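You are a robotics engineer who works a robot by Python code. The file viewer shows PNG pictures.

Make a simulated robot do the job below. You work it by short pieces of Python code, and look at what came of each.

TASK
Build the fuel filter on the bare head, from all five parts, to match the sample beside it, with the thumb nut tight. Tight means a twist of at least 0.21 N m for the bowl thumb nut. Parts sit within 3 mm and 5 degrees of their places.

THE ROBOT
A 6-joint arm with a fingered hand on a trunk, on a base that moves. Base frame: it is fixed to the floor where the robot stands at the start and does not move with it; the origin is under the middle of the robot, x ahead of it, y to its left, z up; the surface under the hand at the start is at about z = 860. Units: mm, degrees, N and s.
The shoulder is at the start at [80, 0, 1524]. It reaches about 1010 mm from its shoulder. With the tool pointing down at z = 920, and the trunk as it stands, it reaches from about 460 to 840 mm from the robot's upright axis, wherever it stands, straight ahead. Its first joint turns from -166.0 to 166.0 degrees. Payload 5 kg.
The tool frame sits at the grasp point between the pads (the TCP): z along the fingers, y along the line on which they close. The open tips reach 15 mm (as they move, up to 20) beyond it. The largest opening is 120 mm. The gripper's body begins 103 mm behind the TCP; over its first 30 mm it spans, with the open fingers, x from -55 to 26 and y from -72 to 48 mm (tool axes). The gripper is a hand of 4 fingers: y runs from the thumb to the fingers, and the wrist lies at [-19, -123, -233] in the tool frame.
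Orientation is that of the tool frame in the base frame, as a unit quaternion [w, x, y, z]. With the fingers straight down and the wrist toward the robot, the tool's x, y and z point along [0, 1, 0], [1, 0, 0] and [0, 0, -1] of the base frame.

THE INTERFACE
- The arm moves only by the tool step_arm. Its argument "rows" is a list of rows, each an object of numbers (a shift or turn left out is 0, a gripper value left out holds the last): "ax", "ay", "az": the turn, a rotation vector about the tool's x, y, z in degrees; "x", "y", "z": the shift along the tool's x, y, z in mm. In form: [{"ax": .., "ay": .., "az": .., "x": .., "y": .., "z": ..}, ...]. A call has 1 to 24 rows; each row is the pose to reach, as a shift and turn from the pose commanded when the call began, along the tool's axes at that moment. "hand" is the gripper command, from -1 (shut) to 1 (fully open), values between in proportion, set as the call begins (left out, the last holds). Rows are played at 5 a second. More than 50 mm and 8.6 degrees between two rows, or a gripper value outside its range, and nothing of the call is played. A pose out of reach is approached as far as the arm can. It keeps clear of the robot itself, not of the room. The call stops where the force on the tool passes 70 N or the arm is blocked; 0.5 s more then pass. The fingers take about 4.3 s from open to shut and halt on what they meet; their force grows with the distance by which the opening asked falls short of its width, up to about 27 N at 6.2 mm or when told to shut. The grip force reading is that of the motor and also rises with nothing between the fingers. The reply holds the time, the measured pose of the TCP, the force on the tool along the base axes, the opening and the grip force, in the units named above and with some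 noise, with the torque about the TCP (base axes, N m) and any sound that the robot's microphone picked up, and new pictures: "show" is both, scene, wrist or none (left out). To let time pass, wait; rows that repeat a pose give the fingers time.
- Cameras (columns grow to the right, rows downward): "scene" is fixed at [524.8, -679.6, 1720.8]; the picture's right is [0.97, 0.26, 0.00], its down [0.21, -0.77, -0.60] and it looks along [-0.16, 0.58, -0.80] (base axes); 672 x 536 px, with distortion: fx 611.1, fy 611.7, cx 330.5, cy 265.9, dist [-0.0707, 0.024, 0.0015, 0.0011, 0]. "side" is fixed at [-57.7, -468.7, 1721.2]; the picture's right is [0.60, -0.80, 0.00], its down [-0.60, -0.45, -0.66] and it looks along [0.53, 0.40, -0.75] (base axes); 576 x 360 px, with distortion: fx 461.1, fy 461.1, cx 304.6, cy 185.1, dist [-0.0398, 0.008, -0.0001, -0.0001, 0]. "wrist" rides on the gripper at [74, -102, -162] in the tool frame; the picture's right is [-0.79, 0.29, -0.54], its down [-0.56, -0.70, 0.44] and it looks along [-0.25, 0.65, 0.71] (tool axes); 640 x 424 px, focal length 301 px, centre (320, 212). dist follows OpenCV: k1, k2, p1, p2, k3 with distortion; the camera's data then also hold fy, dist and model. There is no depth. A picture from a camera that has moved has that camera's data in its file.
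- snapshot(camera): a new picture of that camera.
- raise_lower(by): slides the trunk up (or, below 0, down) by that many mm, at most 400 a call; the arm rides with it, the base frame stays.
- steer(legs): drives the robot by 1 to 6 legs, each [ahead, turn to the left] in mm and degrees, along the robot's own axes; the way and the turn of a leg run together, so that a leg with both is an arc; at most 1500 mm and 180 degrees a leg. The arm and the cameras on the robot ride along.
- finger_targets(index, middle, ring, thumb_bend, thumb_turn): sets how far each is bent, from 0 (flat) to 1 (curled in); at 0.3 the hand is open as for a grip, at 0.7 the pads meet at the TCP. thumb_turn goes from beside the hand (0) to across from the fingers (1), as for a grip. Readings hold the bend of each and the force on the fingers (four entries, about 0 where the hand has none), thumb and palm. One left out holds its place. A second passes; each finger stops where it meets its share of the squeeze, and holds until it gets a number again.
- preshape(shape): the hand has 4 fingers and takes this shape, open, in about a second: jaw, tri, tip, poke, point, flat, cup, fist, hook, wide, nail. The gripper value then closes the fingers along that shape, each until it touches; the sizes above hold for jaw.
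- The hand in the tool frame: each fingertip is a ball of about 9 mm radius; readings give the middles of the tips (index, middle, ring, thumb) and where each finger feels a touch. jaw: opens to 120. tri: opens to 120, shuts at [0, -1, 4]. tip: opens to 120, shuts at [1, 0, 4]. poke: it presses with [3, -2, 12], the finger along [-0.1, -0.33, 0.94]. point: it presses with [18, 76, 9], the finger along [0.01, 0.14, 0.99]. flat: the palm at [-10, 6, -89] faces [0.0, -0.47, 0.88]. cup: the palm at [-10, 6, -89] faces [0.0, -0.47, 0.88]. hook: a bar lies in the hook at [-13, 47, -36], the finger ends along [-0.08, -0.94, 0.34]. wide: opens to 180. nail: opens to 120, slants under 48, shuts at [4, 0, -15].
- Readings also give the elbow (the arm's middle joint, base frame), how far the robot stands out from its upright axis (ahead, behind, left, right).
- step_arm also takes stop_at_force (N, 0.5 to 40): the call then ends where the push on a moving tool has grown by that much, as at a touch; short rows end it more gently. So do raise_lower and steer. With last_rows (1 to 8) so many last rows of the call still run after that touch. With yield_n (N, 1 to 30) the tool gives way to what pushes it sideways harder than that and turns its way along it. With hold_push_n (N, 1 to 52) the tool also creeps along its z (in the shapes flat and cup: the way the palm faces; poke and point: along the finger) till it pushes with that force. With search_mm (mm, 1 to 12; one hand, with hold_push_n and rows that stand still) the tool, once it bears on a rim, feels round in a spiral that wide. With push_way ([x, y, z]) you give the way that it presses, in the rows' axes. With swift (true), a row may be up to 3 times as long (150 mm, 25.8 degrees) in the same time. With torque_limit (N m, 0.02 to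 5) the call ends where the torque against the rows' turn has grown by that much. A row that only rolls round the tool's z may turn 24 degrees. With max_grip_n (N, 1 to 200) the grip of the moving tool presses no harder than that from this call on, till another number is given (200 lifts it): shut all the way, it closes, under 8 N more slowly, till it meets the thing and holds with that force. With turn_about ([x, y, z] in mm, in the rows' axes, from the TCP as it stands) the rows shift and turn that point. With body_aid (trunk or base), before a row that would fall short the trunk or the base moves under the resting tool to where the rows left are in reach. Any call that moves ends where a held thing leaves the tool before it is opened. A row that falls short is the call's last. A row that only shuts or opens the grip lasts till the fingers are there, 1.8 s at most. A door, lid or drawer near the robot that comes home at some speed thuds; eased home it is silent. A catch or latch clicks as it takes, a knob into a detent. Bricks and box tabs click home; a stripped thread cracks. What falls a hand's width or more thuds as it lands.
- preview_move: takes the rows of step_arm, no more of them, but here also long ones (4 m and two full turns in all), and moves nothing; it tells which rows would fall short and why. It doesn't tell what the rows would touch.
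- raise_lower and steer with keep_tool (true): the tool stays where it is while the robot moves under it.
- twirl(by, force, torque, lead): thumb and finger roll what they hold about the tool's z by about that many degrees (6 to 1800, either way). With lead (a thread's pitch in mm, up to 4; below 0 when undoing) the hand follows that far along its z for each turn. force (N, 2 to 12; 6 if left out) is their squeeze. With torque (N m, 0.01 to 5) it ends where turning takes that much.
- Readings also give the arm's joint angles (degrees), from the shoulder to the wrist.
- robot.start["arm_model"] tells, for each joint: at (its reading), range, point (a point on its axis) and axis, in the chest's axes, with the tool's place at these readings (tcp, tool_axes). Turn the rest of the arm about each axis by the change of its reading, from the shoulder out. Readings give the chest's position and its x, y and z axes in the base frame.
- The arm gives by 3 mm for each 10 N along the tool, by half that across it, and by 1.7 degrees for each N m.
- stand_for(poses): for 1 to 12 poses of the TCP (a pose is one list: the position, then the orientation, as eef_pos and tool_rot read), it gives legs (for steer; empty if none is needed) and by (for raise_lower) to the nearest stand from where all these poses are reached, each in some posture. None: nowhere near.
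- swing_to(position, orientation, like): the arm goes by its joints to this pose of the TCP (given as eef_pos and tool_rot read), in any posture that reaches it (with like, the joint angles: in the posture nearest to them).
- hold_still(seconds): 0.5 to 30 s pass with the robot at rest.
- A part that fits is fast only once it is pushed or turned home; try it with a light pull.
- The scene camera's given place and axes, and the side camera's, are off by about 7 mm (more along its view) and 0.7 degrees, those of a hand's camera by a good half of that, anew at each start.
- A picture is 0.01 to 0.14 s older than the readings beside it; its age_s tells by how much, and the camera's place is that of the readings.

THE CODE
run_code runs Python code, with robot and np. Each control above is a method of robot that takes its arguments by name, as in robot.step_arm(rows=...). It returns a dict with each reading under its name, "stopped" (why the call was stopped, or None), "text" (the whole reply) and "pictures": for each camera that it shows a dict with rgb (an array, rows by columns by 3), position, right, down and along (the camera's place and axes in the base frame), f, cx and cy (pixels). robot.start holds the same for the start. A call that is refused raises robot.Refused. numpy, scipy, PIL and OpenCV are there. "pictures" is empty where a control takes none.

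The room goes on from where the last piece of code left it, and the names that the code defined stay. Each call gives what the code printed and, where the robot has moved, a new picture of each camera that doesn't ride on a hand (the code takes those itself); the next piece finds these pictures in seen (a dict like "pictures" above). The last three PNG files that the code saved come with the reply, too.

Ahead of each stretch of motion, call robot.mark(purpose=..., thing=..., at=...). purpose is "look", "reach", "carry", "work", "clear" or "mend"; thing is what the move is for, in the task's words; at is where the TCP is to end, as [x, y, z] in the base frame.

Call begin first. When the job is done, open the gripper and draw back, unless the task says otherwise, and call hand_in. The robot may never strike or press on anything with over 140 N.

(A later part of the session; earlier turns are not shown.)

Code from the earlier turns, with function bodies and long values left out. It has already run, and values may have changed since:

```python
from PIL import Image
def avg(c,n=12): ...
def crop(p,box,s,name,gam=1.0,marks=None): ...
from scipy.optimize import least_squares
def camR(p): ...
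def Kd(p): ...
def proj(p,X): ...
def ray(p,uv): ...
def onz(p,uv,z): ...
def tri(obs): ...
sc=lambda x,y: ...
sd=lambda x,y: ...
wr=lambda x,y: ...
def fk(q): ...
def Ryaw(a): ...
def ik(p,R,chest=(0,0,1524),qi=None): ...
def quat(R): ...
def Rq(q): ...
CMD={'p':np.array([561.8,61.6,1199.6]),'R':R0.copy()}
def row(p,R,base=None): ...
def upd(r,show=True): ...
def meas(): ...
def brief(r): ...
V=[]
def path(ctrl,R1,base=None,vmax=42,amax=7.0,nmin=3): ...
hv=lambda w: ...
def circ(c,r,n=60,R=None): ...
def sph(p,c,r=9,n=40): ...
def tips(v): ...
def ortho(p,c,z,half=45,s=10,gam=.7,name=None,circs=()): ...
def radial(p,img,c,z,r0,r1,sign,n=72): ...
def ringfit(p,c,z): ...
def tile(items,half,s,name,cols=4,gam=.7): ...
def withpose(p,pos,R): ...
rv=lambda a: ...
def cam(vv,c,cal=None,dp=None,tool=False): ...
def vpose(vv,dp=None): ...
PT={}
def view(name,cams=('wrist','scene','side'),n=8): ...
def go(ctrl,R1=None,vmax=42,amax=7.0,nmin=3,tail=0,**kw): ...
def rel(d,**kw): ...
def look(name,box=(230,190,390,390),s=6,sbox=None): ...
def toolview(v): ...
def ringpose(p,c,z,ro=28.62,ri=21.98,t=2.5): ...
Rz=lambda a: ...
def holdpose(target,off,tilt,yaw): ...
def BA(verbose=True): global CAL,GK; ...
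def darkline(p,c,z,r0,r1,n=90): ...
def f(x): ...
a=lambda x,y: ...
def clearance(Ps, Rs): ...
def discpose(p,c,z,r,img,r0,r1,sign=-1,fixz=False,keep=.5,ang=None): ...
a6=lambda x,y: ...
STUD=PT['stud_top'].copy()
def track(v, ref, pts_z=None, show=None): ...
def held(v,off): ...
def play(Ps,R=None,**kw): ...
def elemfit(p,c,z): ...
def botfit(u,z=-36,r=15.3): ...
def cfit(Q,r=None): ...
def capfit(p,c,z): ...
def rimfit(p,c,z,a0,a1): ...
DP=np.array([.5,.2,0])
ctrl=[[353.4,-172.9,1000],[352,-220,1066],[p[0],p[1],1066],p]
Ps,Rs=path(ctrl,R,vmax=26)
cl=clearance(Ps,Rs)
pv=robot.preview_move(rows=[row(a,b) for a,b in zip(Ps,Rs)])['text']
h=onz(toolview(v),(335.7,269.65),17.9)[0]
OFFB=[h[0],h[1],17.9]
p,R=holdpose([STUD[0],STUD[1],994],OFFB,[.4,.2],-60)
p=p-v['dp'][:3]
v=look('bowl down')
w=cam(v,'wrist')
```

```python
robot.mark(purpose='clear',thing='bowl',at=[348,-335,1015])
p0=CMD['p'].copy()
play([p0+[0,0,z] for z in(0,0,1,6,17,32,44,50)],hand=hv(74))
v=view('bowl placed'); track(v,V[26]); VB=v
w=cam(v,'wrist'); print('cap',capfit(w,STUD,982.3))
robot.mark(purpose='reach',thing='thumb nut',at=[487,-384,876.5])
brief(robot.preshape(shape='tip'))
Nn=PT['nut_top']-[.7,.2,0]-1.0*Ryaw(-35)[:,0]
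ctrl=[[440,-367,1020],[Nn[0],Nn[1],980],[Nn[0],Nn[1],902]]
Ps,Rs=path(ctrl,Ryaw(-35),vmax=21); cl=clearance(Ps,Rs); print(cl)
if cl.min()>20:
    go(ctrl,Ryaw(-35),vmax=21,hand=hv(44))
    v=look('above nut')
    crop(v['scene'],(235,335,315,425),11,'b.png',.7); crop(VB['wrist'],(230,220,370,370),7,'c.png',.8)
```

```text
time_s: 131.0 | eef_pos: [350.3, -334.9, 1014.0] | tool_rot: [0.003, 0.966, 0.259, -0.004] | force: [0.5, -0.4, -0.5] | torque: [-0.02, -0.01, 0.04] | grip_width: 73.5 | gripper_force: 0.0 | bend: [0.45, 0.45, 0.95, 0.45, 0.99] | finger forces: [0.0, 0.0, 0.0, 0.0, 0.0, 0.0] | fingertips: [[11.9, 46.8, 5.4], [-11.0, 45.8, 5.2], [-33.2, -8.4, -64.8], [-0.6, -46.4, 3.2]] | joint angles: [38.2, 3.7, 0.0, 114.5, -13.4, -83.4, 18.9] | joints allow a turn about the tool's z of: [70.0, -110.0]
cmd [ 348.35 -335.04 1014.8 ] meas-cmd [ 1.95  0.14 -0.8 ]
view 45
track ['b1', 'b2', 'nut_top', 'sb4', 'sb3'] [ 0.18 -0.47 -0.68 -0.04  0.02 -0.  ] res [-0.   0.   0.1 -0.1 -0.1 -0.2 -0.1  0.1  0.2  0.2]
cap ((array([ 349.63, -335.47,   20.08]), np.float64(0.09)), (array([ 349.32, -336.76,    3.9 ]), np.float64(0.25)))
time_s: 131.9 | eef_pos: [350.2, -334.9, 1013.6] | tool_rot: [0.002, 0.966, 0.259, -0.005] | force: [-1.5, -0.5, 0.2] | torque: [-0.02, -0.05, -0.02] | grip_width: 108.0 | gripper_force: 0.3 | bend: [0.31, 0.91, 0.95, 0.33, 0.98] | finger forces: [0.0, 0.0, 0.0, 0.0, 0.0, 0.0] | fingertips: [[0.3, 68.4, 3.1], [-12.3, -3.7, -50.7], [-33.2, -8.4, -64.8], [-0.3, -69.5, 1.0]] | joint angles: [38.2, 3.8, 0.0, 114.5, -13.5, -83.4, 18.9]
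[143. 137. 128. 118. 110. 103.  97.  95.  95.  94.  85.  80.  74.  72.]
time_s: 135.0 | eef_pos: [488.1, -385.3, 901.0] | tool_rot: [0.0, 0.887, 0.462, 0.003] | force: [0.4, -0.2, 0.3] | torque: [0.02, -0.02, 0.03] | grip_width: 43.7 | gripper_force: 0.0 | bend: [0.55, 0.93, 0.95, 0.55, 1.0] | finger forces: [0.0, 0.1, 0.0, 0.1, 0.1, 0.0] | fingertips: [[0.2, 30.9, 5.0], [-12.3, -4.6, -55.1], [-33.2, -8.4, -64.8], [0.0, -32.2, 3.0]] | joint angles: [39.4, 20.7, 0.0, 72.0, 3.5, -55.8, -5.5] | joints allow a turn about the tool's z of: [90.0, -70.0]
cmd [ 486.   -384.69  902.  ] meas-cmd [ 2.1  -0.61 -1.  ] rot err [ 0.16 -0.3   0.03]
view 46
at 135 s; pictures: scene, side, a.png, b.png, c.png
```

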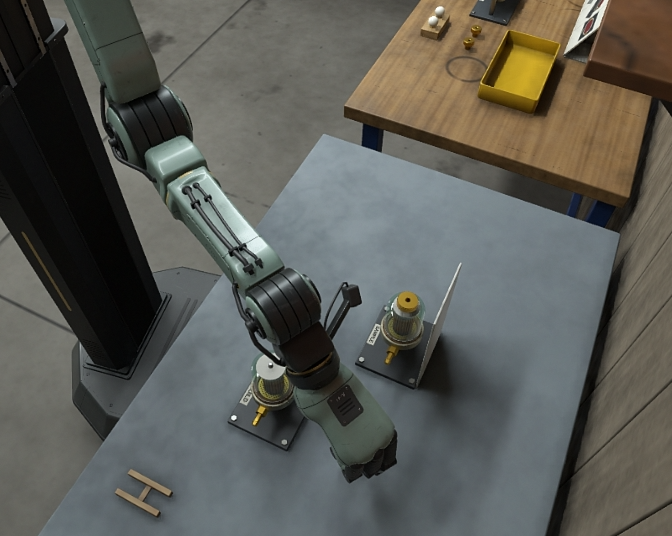

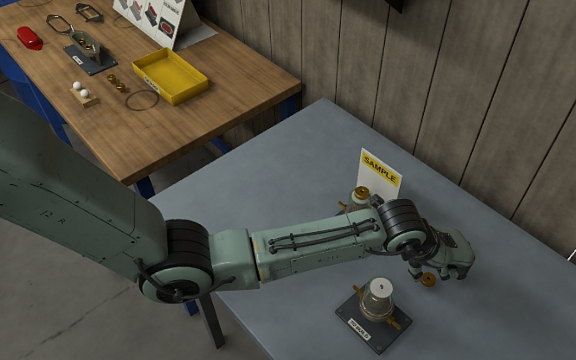

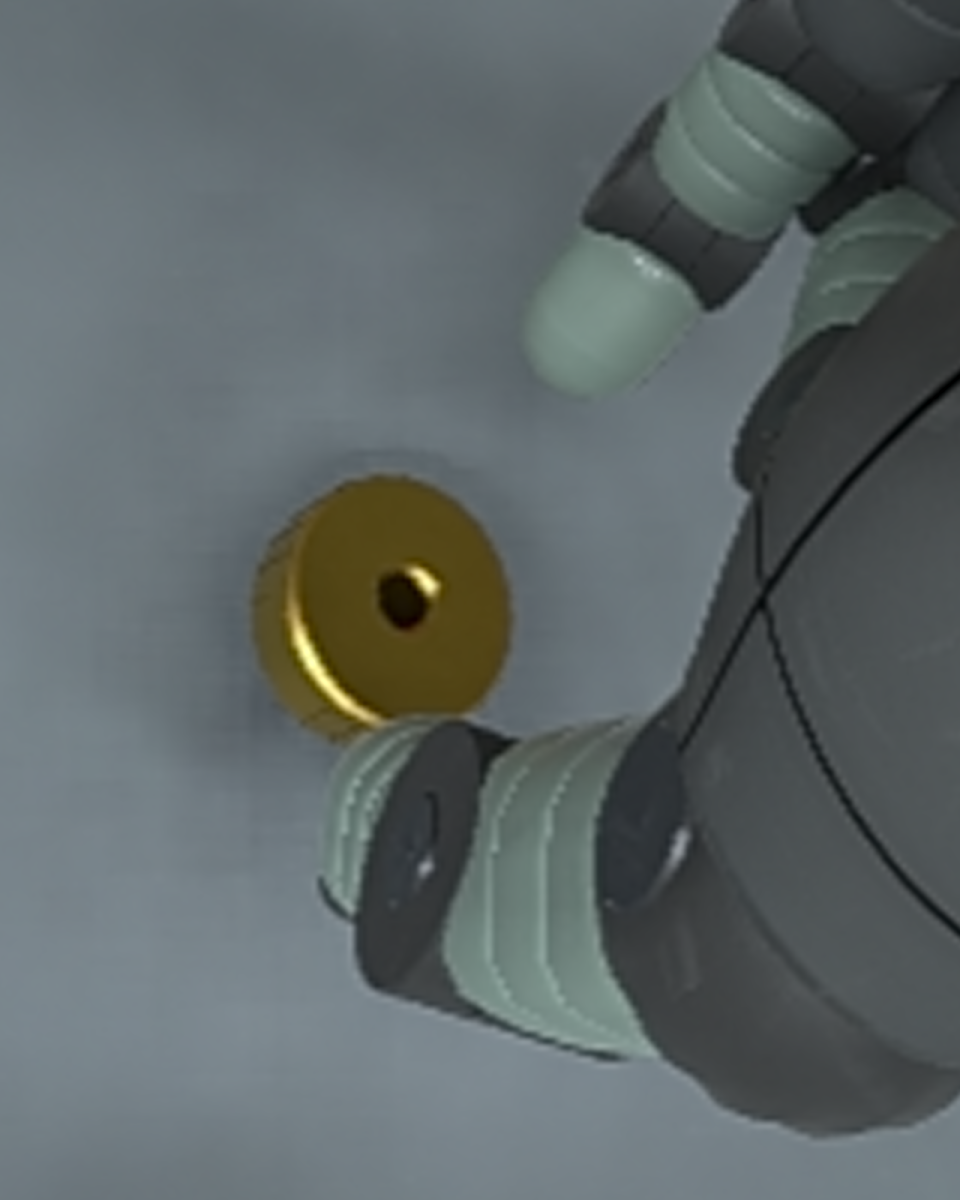

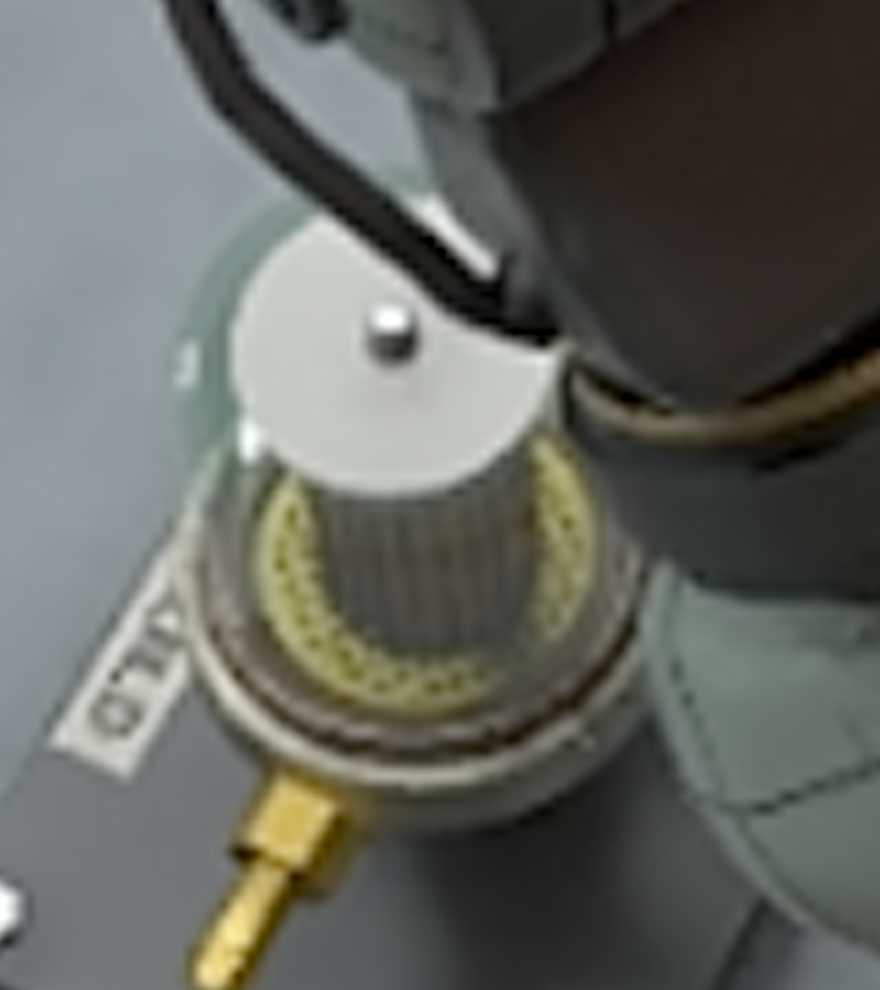

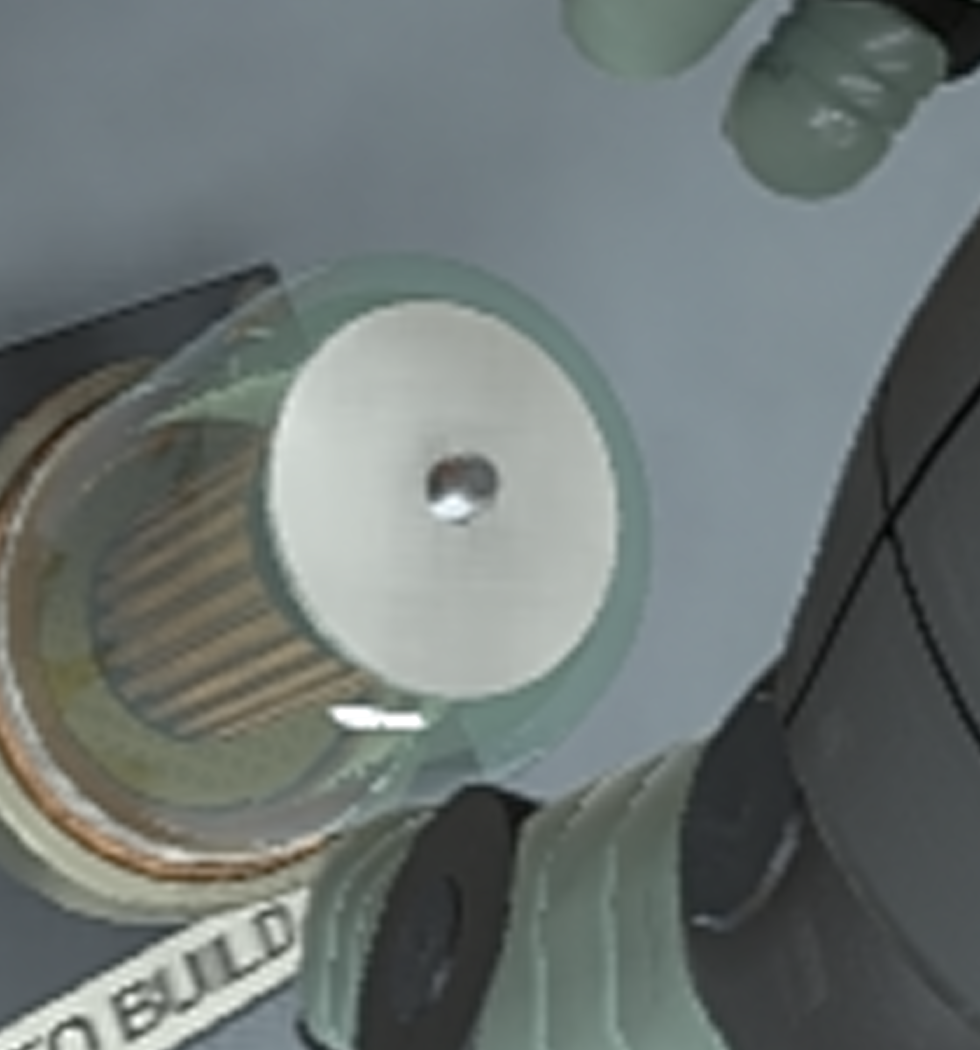

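```python
def nutfit(p,c,ztop,r=None,h=None,tilt=False,freez=False,hole=None):
    img=p['f32'][...,0]-p['f32'][...,2]
    Q=radial(p,img,c,ztop-4,12.5,22,-1,n=120); Q=Q[Q[:,5]>.4*np.median(Q[:,5])]; D=ray(p,Q[:,3:5])
    def f(x):
        R=rv([x[5],x[6],0]) if tilt else np.eye(3); C=np.array([x[0],x[1],x[2] if freez else ztop]); o=R.T@(p['position']-C); d=D@R
        hh=x[4] if h is None else h
        t=-(d[:,:2]@o[:2])/(d[:,:2]**2).sum(1); t=np.clip(t,(-.4-o[2])/d[:,2],(-hh-o[2])/d[:,2])
        e=np.linalg.norm((o+d*t[:,None])[:,:2],axis=1)-(x[3] if r is None else r)
        return e
    s=least_squares(f,[c[0],c[1],ztop,15.3,8,0,0],loss='soft_l1',f_scale=.2); s=least_squares(f,s.x,loss='cauchy',f_scale=.12); return s.x,np.median(abs(s.fun)).round(2)
w=cam(v,'wrist'); x,e=nutfit(w,Nn,875.9); print(x,e,onz(w,a6(409,596),875.9))
if np.linalg.norm(x[:2]-Nn[:2])<4:
    t=np.array([x[0],x[1],875.8])+.2*CMD['R'][:,1]-.6*CMD['R'][:,0]
    r=play([[t[0],t[1],z] for z in(899,894,889,884.5,881,878.8,877.4,876.5,875.8)],hand=hv(38),stop_at_force=2)
    v=look('around nut'); print(nutfit(toolview(v),(0,.6),-.3))
```

```text
[ 485.87 -382.72  927.29   14.87    0.9     0.      0.  ] 0.06 [[ 486.22 -383.54  875.9 ]]
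time_s: 137.1 | eef_pos: [487.0, -383.6, 875.8] | tool_rot: [0.0, 0.887, 0.462, 0.003] | force: [0.9, -0.7, 0.7] | torque: [-0.02, -0.02, -0.01] | grip_width: 37.5 | gripper_force: 0.1 | bend: [0.57, 0.93, 0.95, 0.57, 1.0] | finger forces: [0.8, 0.1, 0.1, 0.1, 0.0, 0.1] | fingertips: [[-0.2, 28.0, 4.7], [-12.2, -4.5, -56.4], [-33.2, -8.4, -64.8], [0.1, -29.1, 2.3]] | touch: [[4.2, 30.7, 15.6], -, -, -] | joint angles: [39.3, 20.9, 0.0, 67.2, 3.6, -51.2, -5.6] | joints allow a turn about the tool's z of: [80.0, -60.0]
cmd [ 485.69 -383.33  875.8 ] meas-cmd [ 1.31 -0.27  0.  ]
view 47
(array([  0.61,   0.19, 523.07,  14.94,   9.46,   0.  ,   0.  ]), np.float64(0.1))
at 137 s; pictures: scene, side, a.png, b.png, c.png
```

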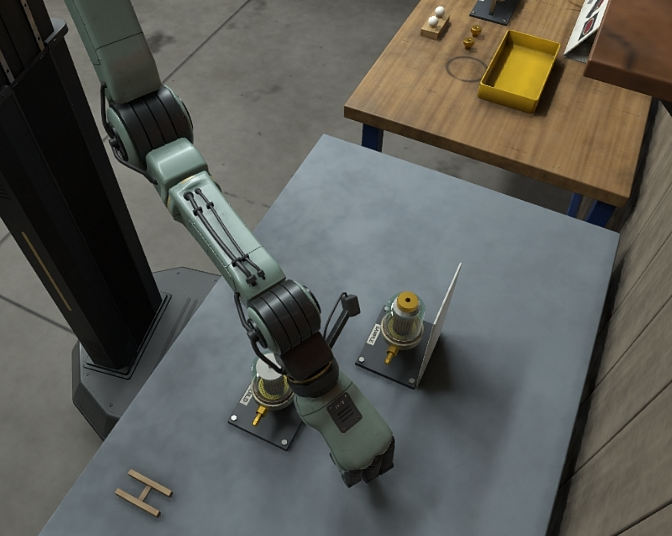

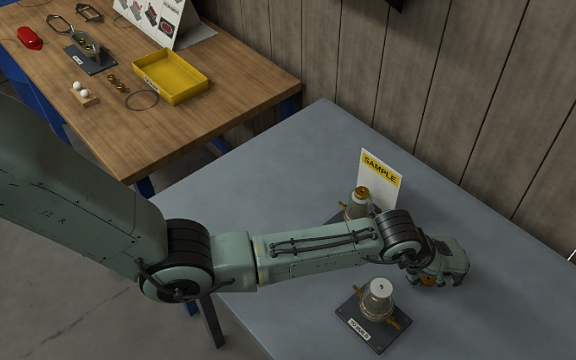

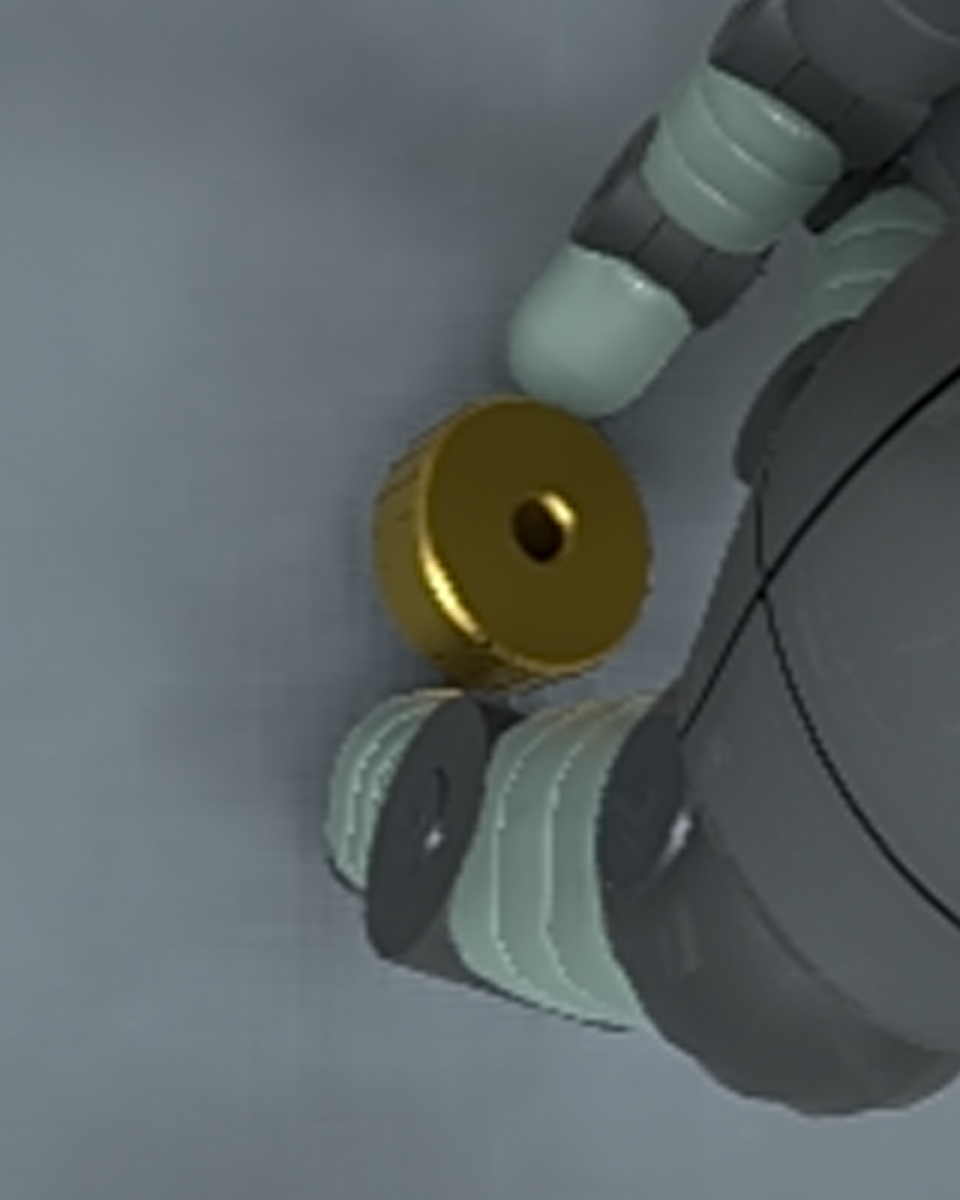

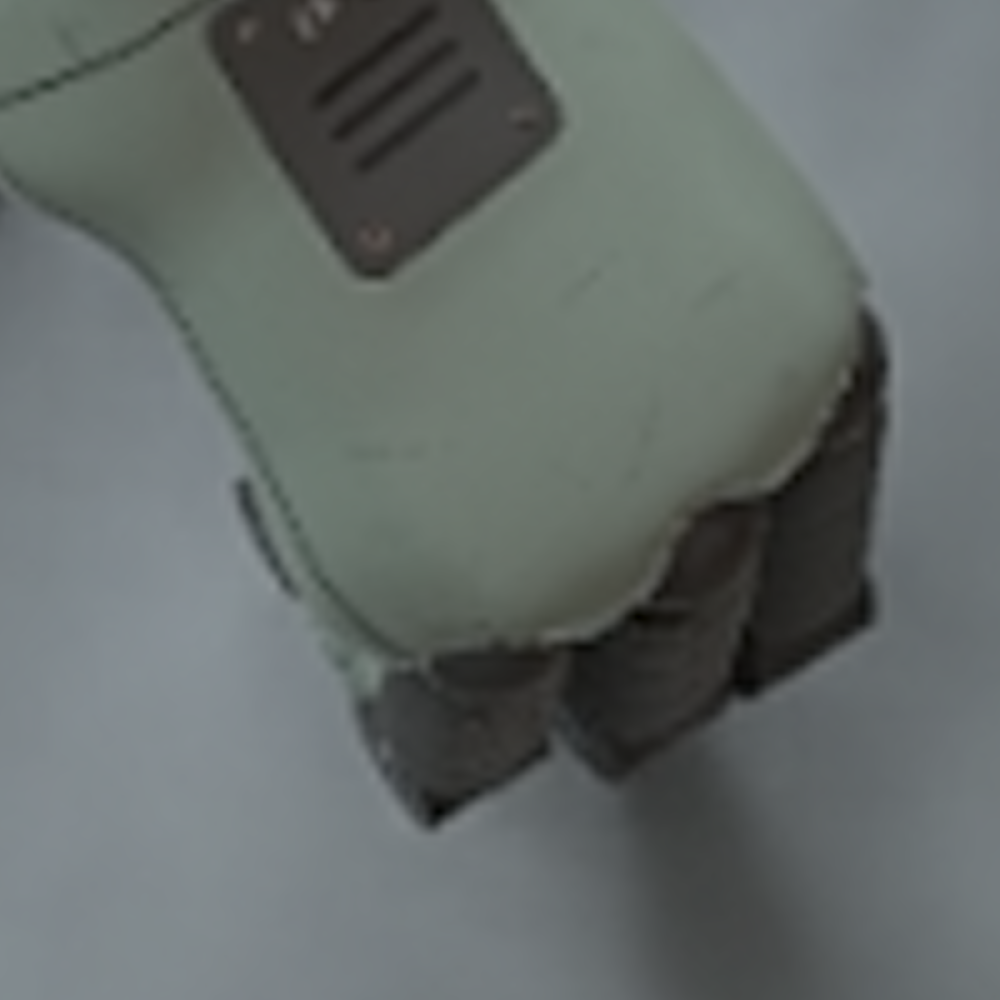

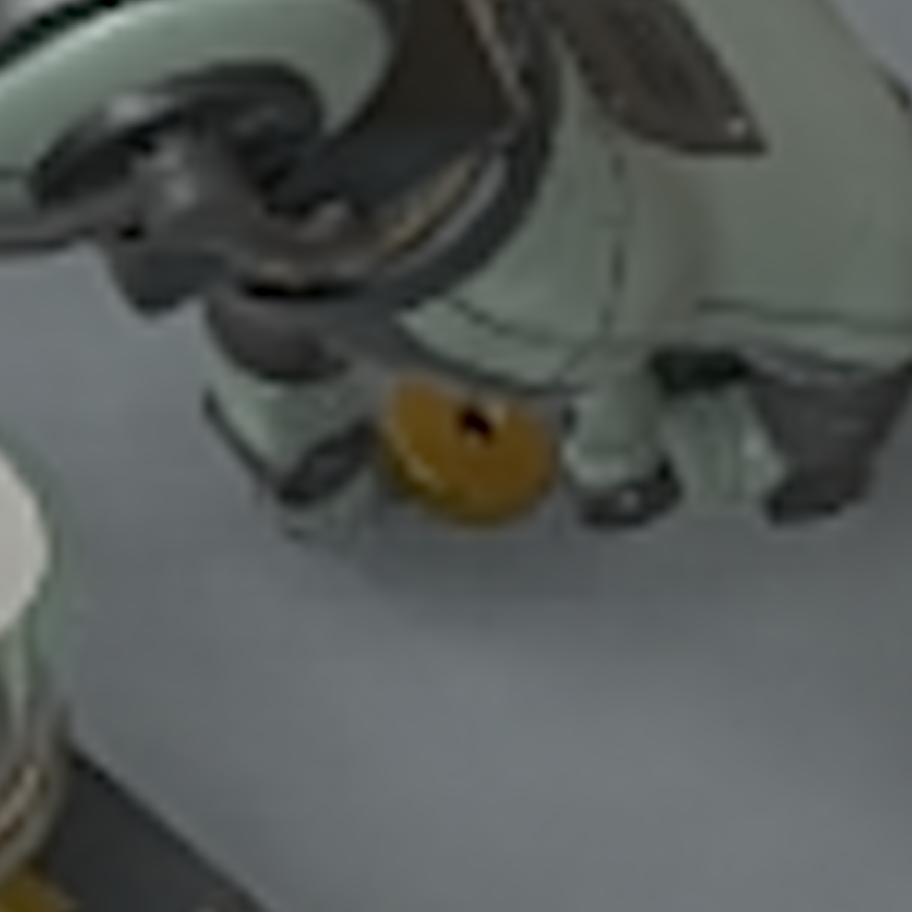

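```python
go([CMD['p']+[0,0,.4]+.5*CMD['R'][:,1]-.2*CMD['R'][:,0]],nmin=1,tail=4,hand=-1,max_grip_n=7)
v=view('nut shut',cams=('wrist',)); print(nutfit(toolview(v),(0,.4),-.6,r=14.94,h=9.46,tilt=True))
robot.mark(purpose='carry',thing='thumb nut',at=[349,-335,1002])
rel([0,0,22],vmax=7)
v=look('nut lifted')
for u in V[-3:]: print(nutfit(toolview(u),(0,.4),-.6,r=14.94,h=9.46,tilt=True))
Image.fromarray(np.hstack([crop(u['wrist'],(285,245,345,315),8,None,.7) for u in V[-3:]])).save('b.png')
```

```text
time_s: 139.2 | eef_pos: [487.1, -382.6, 875.1] | tool_rot: [0.0, 0.887, 0.462, 0.003] | force: [0.1, 0.8, -0.4] | mean force: [0.13, 0.29, 0.16] | torque: [-0.03, 0.01, 0.04] | grip_width: 26.6 | gripper_force: 7.2 | bend: [0.61, 1.0, 1.0, 0.61, 1.0] | finger forces: [6.7, 0.1, 0.0, 0.0, 6.2, 0.0] | fingertips: [[0.9, 21.2, 5.2], [-10.5, -3.4, -69.1], [-32.5, -5.9, -77.3], [-0.3, -23.1, 2.8]] | touch: [[2.5, 14.4, 5.1], -, -, [-1.4, -15.3, 3.6]] | joint angles: [39.3, 21.0, 0.0, 67.1, 3.7, -51.1, -5.7] | joints allow a turn about the tool's z of: [80.0, -60.0]
cmd [ 485.99 -383.78  876.2 ] meas-cmd [ 1.11  1.18 -1.1 ] rot err [ 0.16 -0.3   0.03]
view 48
(array([    3.51,    -0.82, 27184.16, -4195.13,     8.  ,     3.85,    21.57]), np.float64(0.62))
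time_s: 140.6 | eef_pos: [487.8, -383.4, 897.7] | tool_rot: [0.001, 0.887, 0.462, 0.003] | force: [0.6, -0.9, -0.4] | torque: [0.01, 0.03, 0.02] | grip_width: 26.4 | gripper_force: 6.7 | bend: [0.61, 1.0, 1.0, 0.61, 1.0] | finger forces: [6.1, 0.0, 0.1, 0.1, 6.0, 0.0] | fingertips: [[0.9, 21.2, 5.2], [-11.2, -2.9, -70.4], [-33.1, -5.7, -77.5], [-0.3, -23.1, 2.8]] | touch: [[1.8, 14.1, 4.9], -, -, [0.0, -14.9, 3.1]] | joint angles: [39.2, 20.8, 0.0, 71.3, 3.4, -55.0, -5.3] | joints allow a turn about the tool's z of: [90.0, -70.0]
cmd [ 485.99 -383.78  898.2 ] meas-cmd [ 1.81  0.38 -0.5 ] rot err [ 0.06 -0.36  0.03]
view 49
(array([ 0.69,  0.02, -2.45, -7.32,  8.  ,  0.5 , -1.  ]), np.float64(0.08))
(array([    3.51,    -0.82, 27184.16, -4195.13,     8.  ,     3.85,    21.57]), np.float64(0.62))
(array([ -0.29,   0.96, -63.04, 446.96,   8.  ,  -0.31,   2.18]), np.float64(0.16))
at 141 s; pictures: scene, side, a.png, c.png, b.png
```

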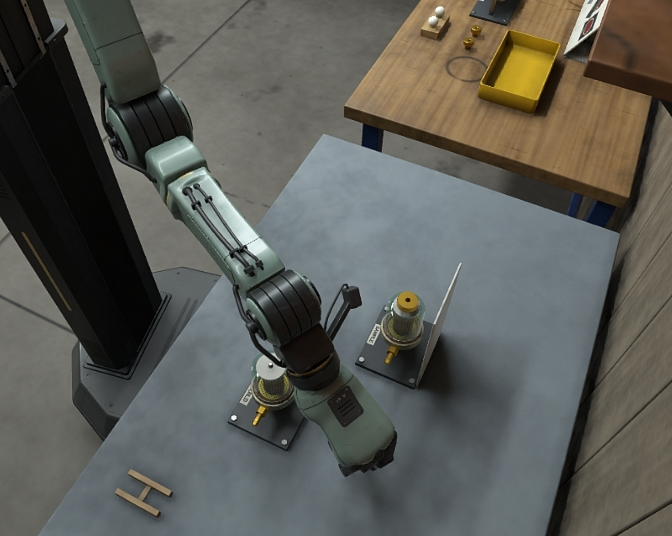

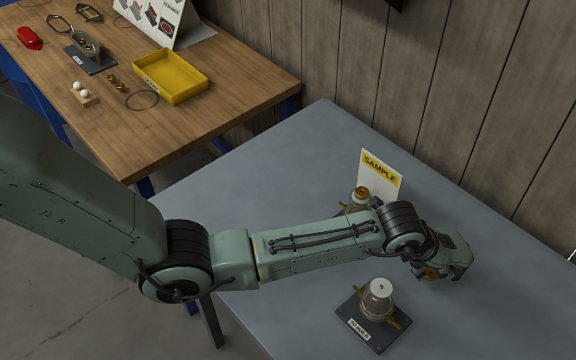

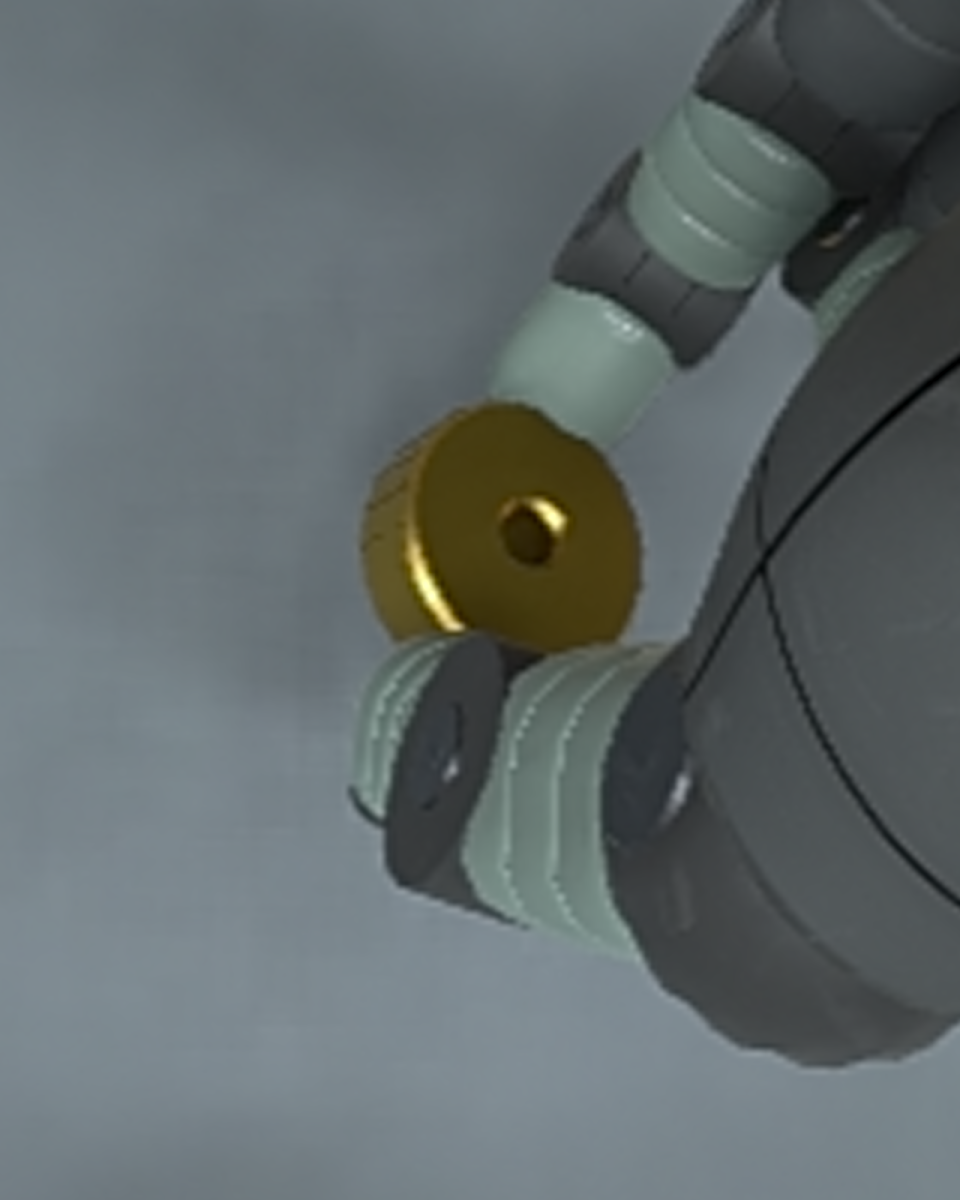

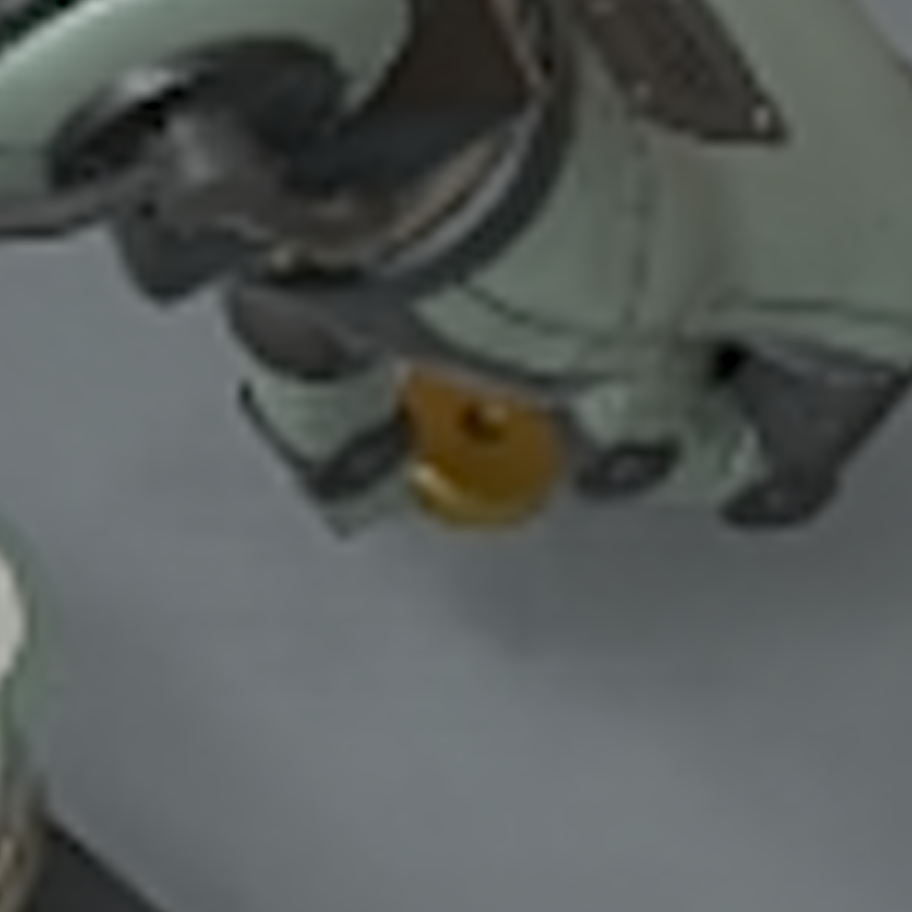

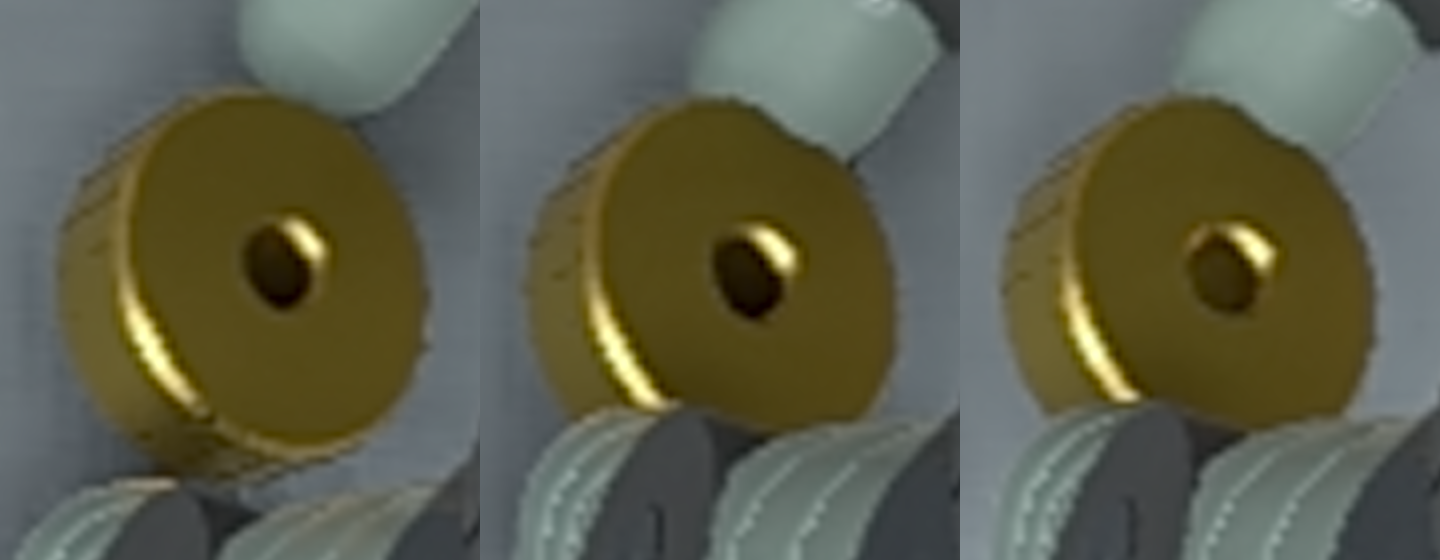

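```python
def nutin(u,ztop=-.6,tilt=True,freez=False):
    p=toolview(u); img=p['f32'][...,0]-p['f32'][...,2]
    Q=radial(p,img,(0,.5),ztop-4,12.5,22,-1,n=180); an=np.degrees(Q[:,6])
    Q=Q[(Q[:,5]>.4*np.median(Q[:,5]))&(((an>25)&(an<145))|((an>262)&(an<332)))]; D=ray(p,Q[:,3:5])
    def f(x):
        R=rv([x[3],x[4],0]); o=R.T@(p['position']-x[:3]); d=D@R
        t=-(d[:,:2]@o[:2])/(d[:,:2]**2).sum(1); t=np.clip(t,(-.4-o[2])/d[:,2],(-9.46-o[2])/d[:,2])
        return np.r_[np.linalg.norm((o+d*t[:,None])[:,:2],axis=1)-14.94,(x[2]-ztop)*(.01 if freez else 10),x[3:]*(.01 if tilt else 10)]
    s=least_squares(f,[0,.5,ztop,0,0],loss='soft_l1',f_scale=.15); return s.x,np.median(abs(s.fun)).round(2)
print(nutin(V[46],-.2),nutin(V[47]),nutin(V[48]),nutin(V[48],tilt=False),sep='\n')
YN=15
p,R=holdpose([STUD[0],STUD[1],1008],[-.2,.8,-16],[0,0],YN); p=p-[.4,-.2,0]
ctrl=[[486,-383.8,985],[440,-368,1042],[p[0],p[1],1042],p]
Ps,Rs=path(ctrl,R,vmax=24); cl=clearance(Ps,Rs); print(cl,Ps[-6:])
pv=robot.preview_move(rows=[row(a,b) for a,b in zip(Ps,Rs)])['text']; print(pv)
if cl.min()>20 and pv.startswith('every'):
    go(ctrl,R,vmax=24)
    v=look('nut over stud'); print(nutin(v),nutin(v,tilt=False)); crop(v['wrist'],(0,0,640,424),2,'c.png',.8)
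    print('cap',capfit(cam(v,'wrist'),STUD,982.3))
```

```text
(array([ 0.57,  0.25, -0.2 , -0.58,  0.78]), np.float64(0.1))
(array([ 0.09,  0.56, -0.6 , -0.55,  3.72]), np.float64(0.13))
(array([ 0.02,  0.76, -0.6 ,  0.55,  3.72]), np.float64(0.11))
(array([-0.5 ,  0.9 , -0.61,  0.  ,  0.  ]), np.float64(0.15))
[ 73.  86. 107. 110. 109. 105.  99.  89.  83.  87.  91.  91.  91.  91.] [[ 417.5  -360.02 1039.94]
 [ 395.78 -352.35 1042.  ]
 [ 374.01 -344.64 1040.73]
 [ 356.96 -338.61 1035.56]
 [ 350.12 -336.18 1027.43]
 [ 349.67 -336.02 1024.  ]]
every row is in reach
fingertips at the last pose, as now bent (base frame): [[371.0, -330.0, 1019.0], [351.0, -348.0, 1094.0], [354.0, -370.0, 1102.0], [329.0, -342.0, 1021.0]]
time_s: 143.7 | eef_pos: [350.9, -335.4, 1023.4] | tool_rot: [-0.001, 0.608, 0.794, 0.001] | force: [0.0, 0.3, -0.6] | torque: [-0.01, 0.0, 0.02] | grip_width: 26.4 | gripper_force: 7.6 | bend: [0.61, 1.0, 1.0, 0.61, 1.0] | finger forces: [6.0, 0.1, 0.1, 0.0, 6.2, 0.0] | fingertips: [[0.9, 21.2, 5.2], [-11.2, -2.9, -70.4], [-33.1, -5.7, -77.5], [-0.3, -23.1, 2.8]] | touch: [[2.1, 15.0, 5.6], -, -, [-0.3, -15.0, 2.8]] | joint angles: [55.5, 15.7, 0.0, 100.3, 35.2, -99.9, -59.2] | joints allow a turn about the tool's z of: [140.0, -30.0]
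cmd [ 349.67 -336.02 1024.  ] meas-cmd [ 1.23  0.62 -0.6 ] rot err [0.16 0.02 0.11]
view 50
(array([ 2.24, -2.15, -0.6 , 17.23,  5.01]), np.float64(0.25)) (array([-0.49,  0.95, -0.61,  0.  ,  0.  ]), np.float64(0.21))
cap ((array([ 348.28, -335.05,   19.94]), np.float64(0.18)), (array([ 348.88, -335.34,    3.39]), np.float64(0.23)))
at 144 s; pictures: scene, side, a.png, b.png, c.png
```

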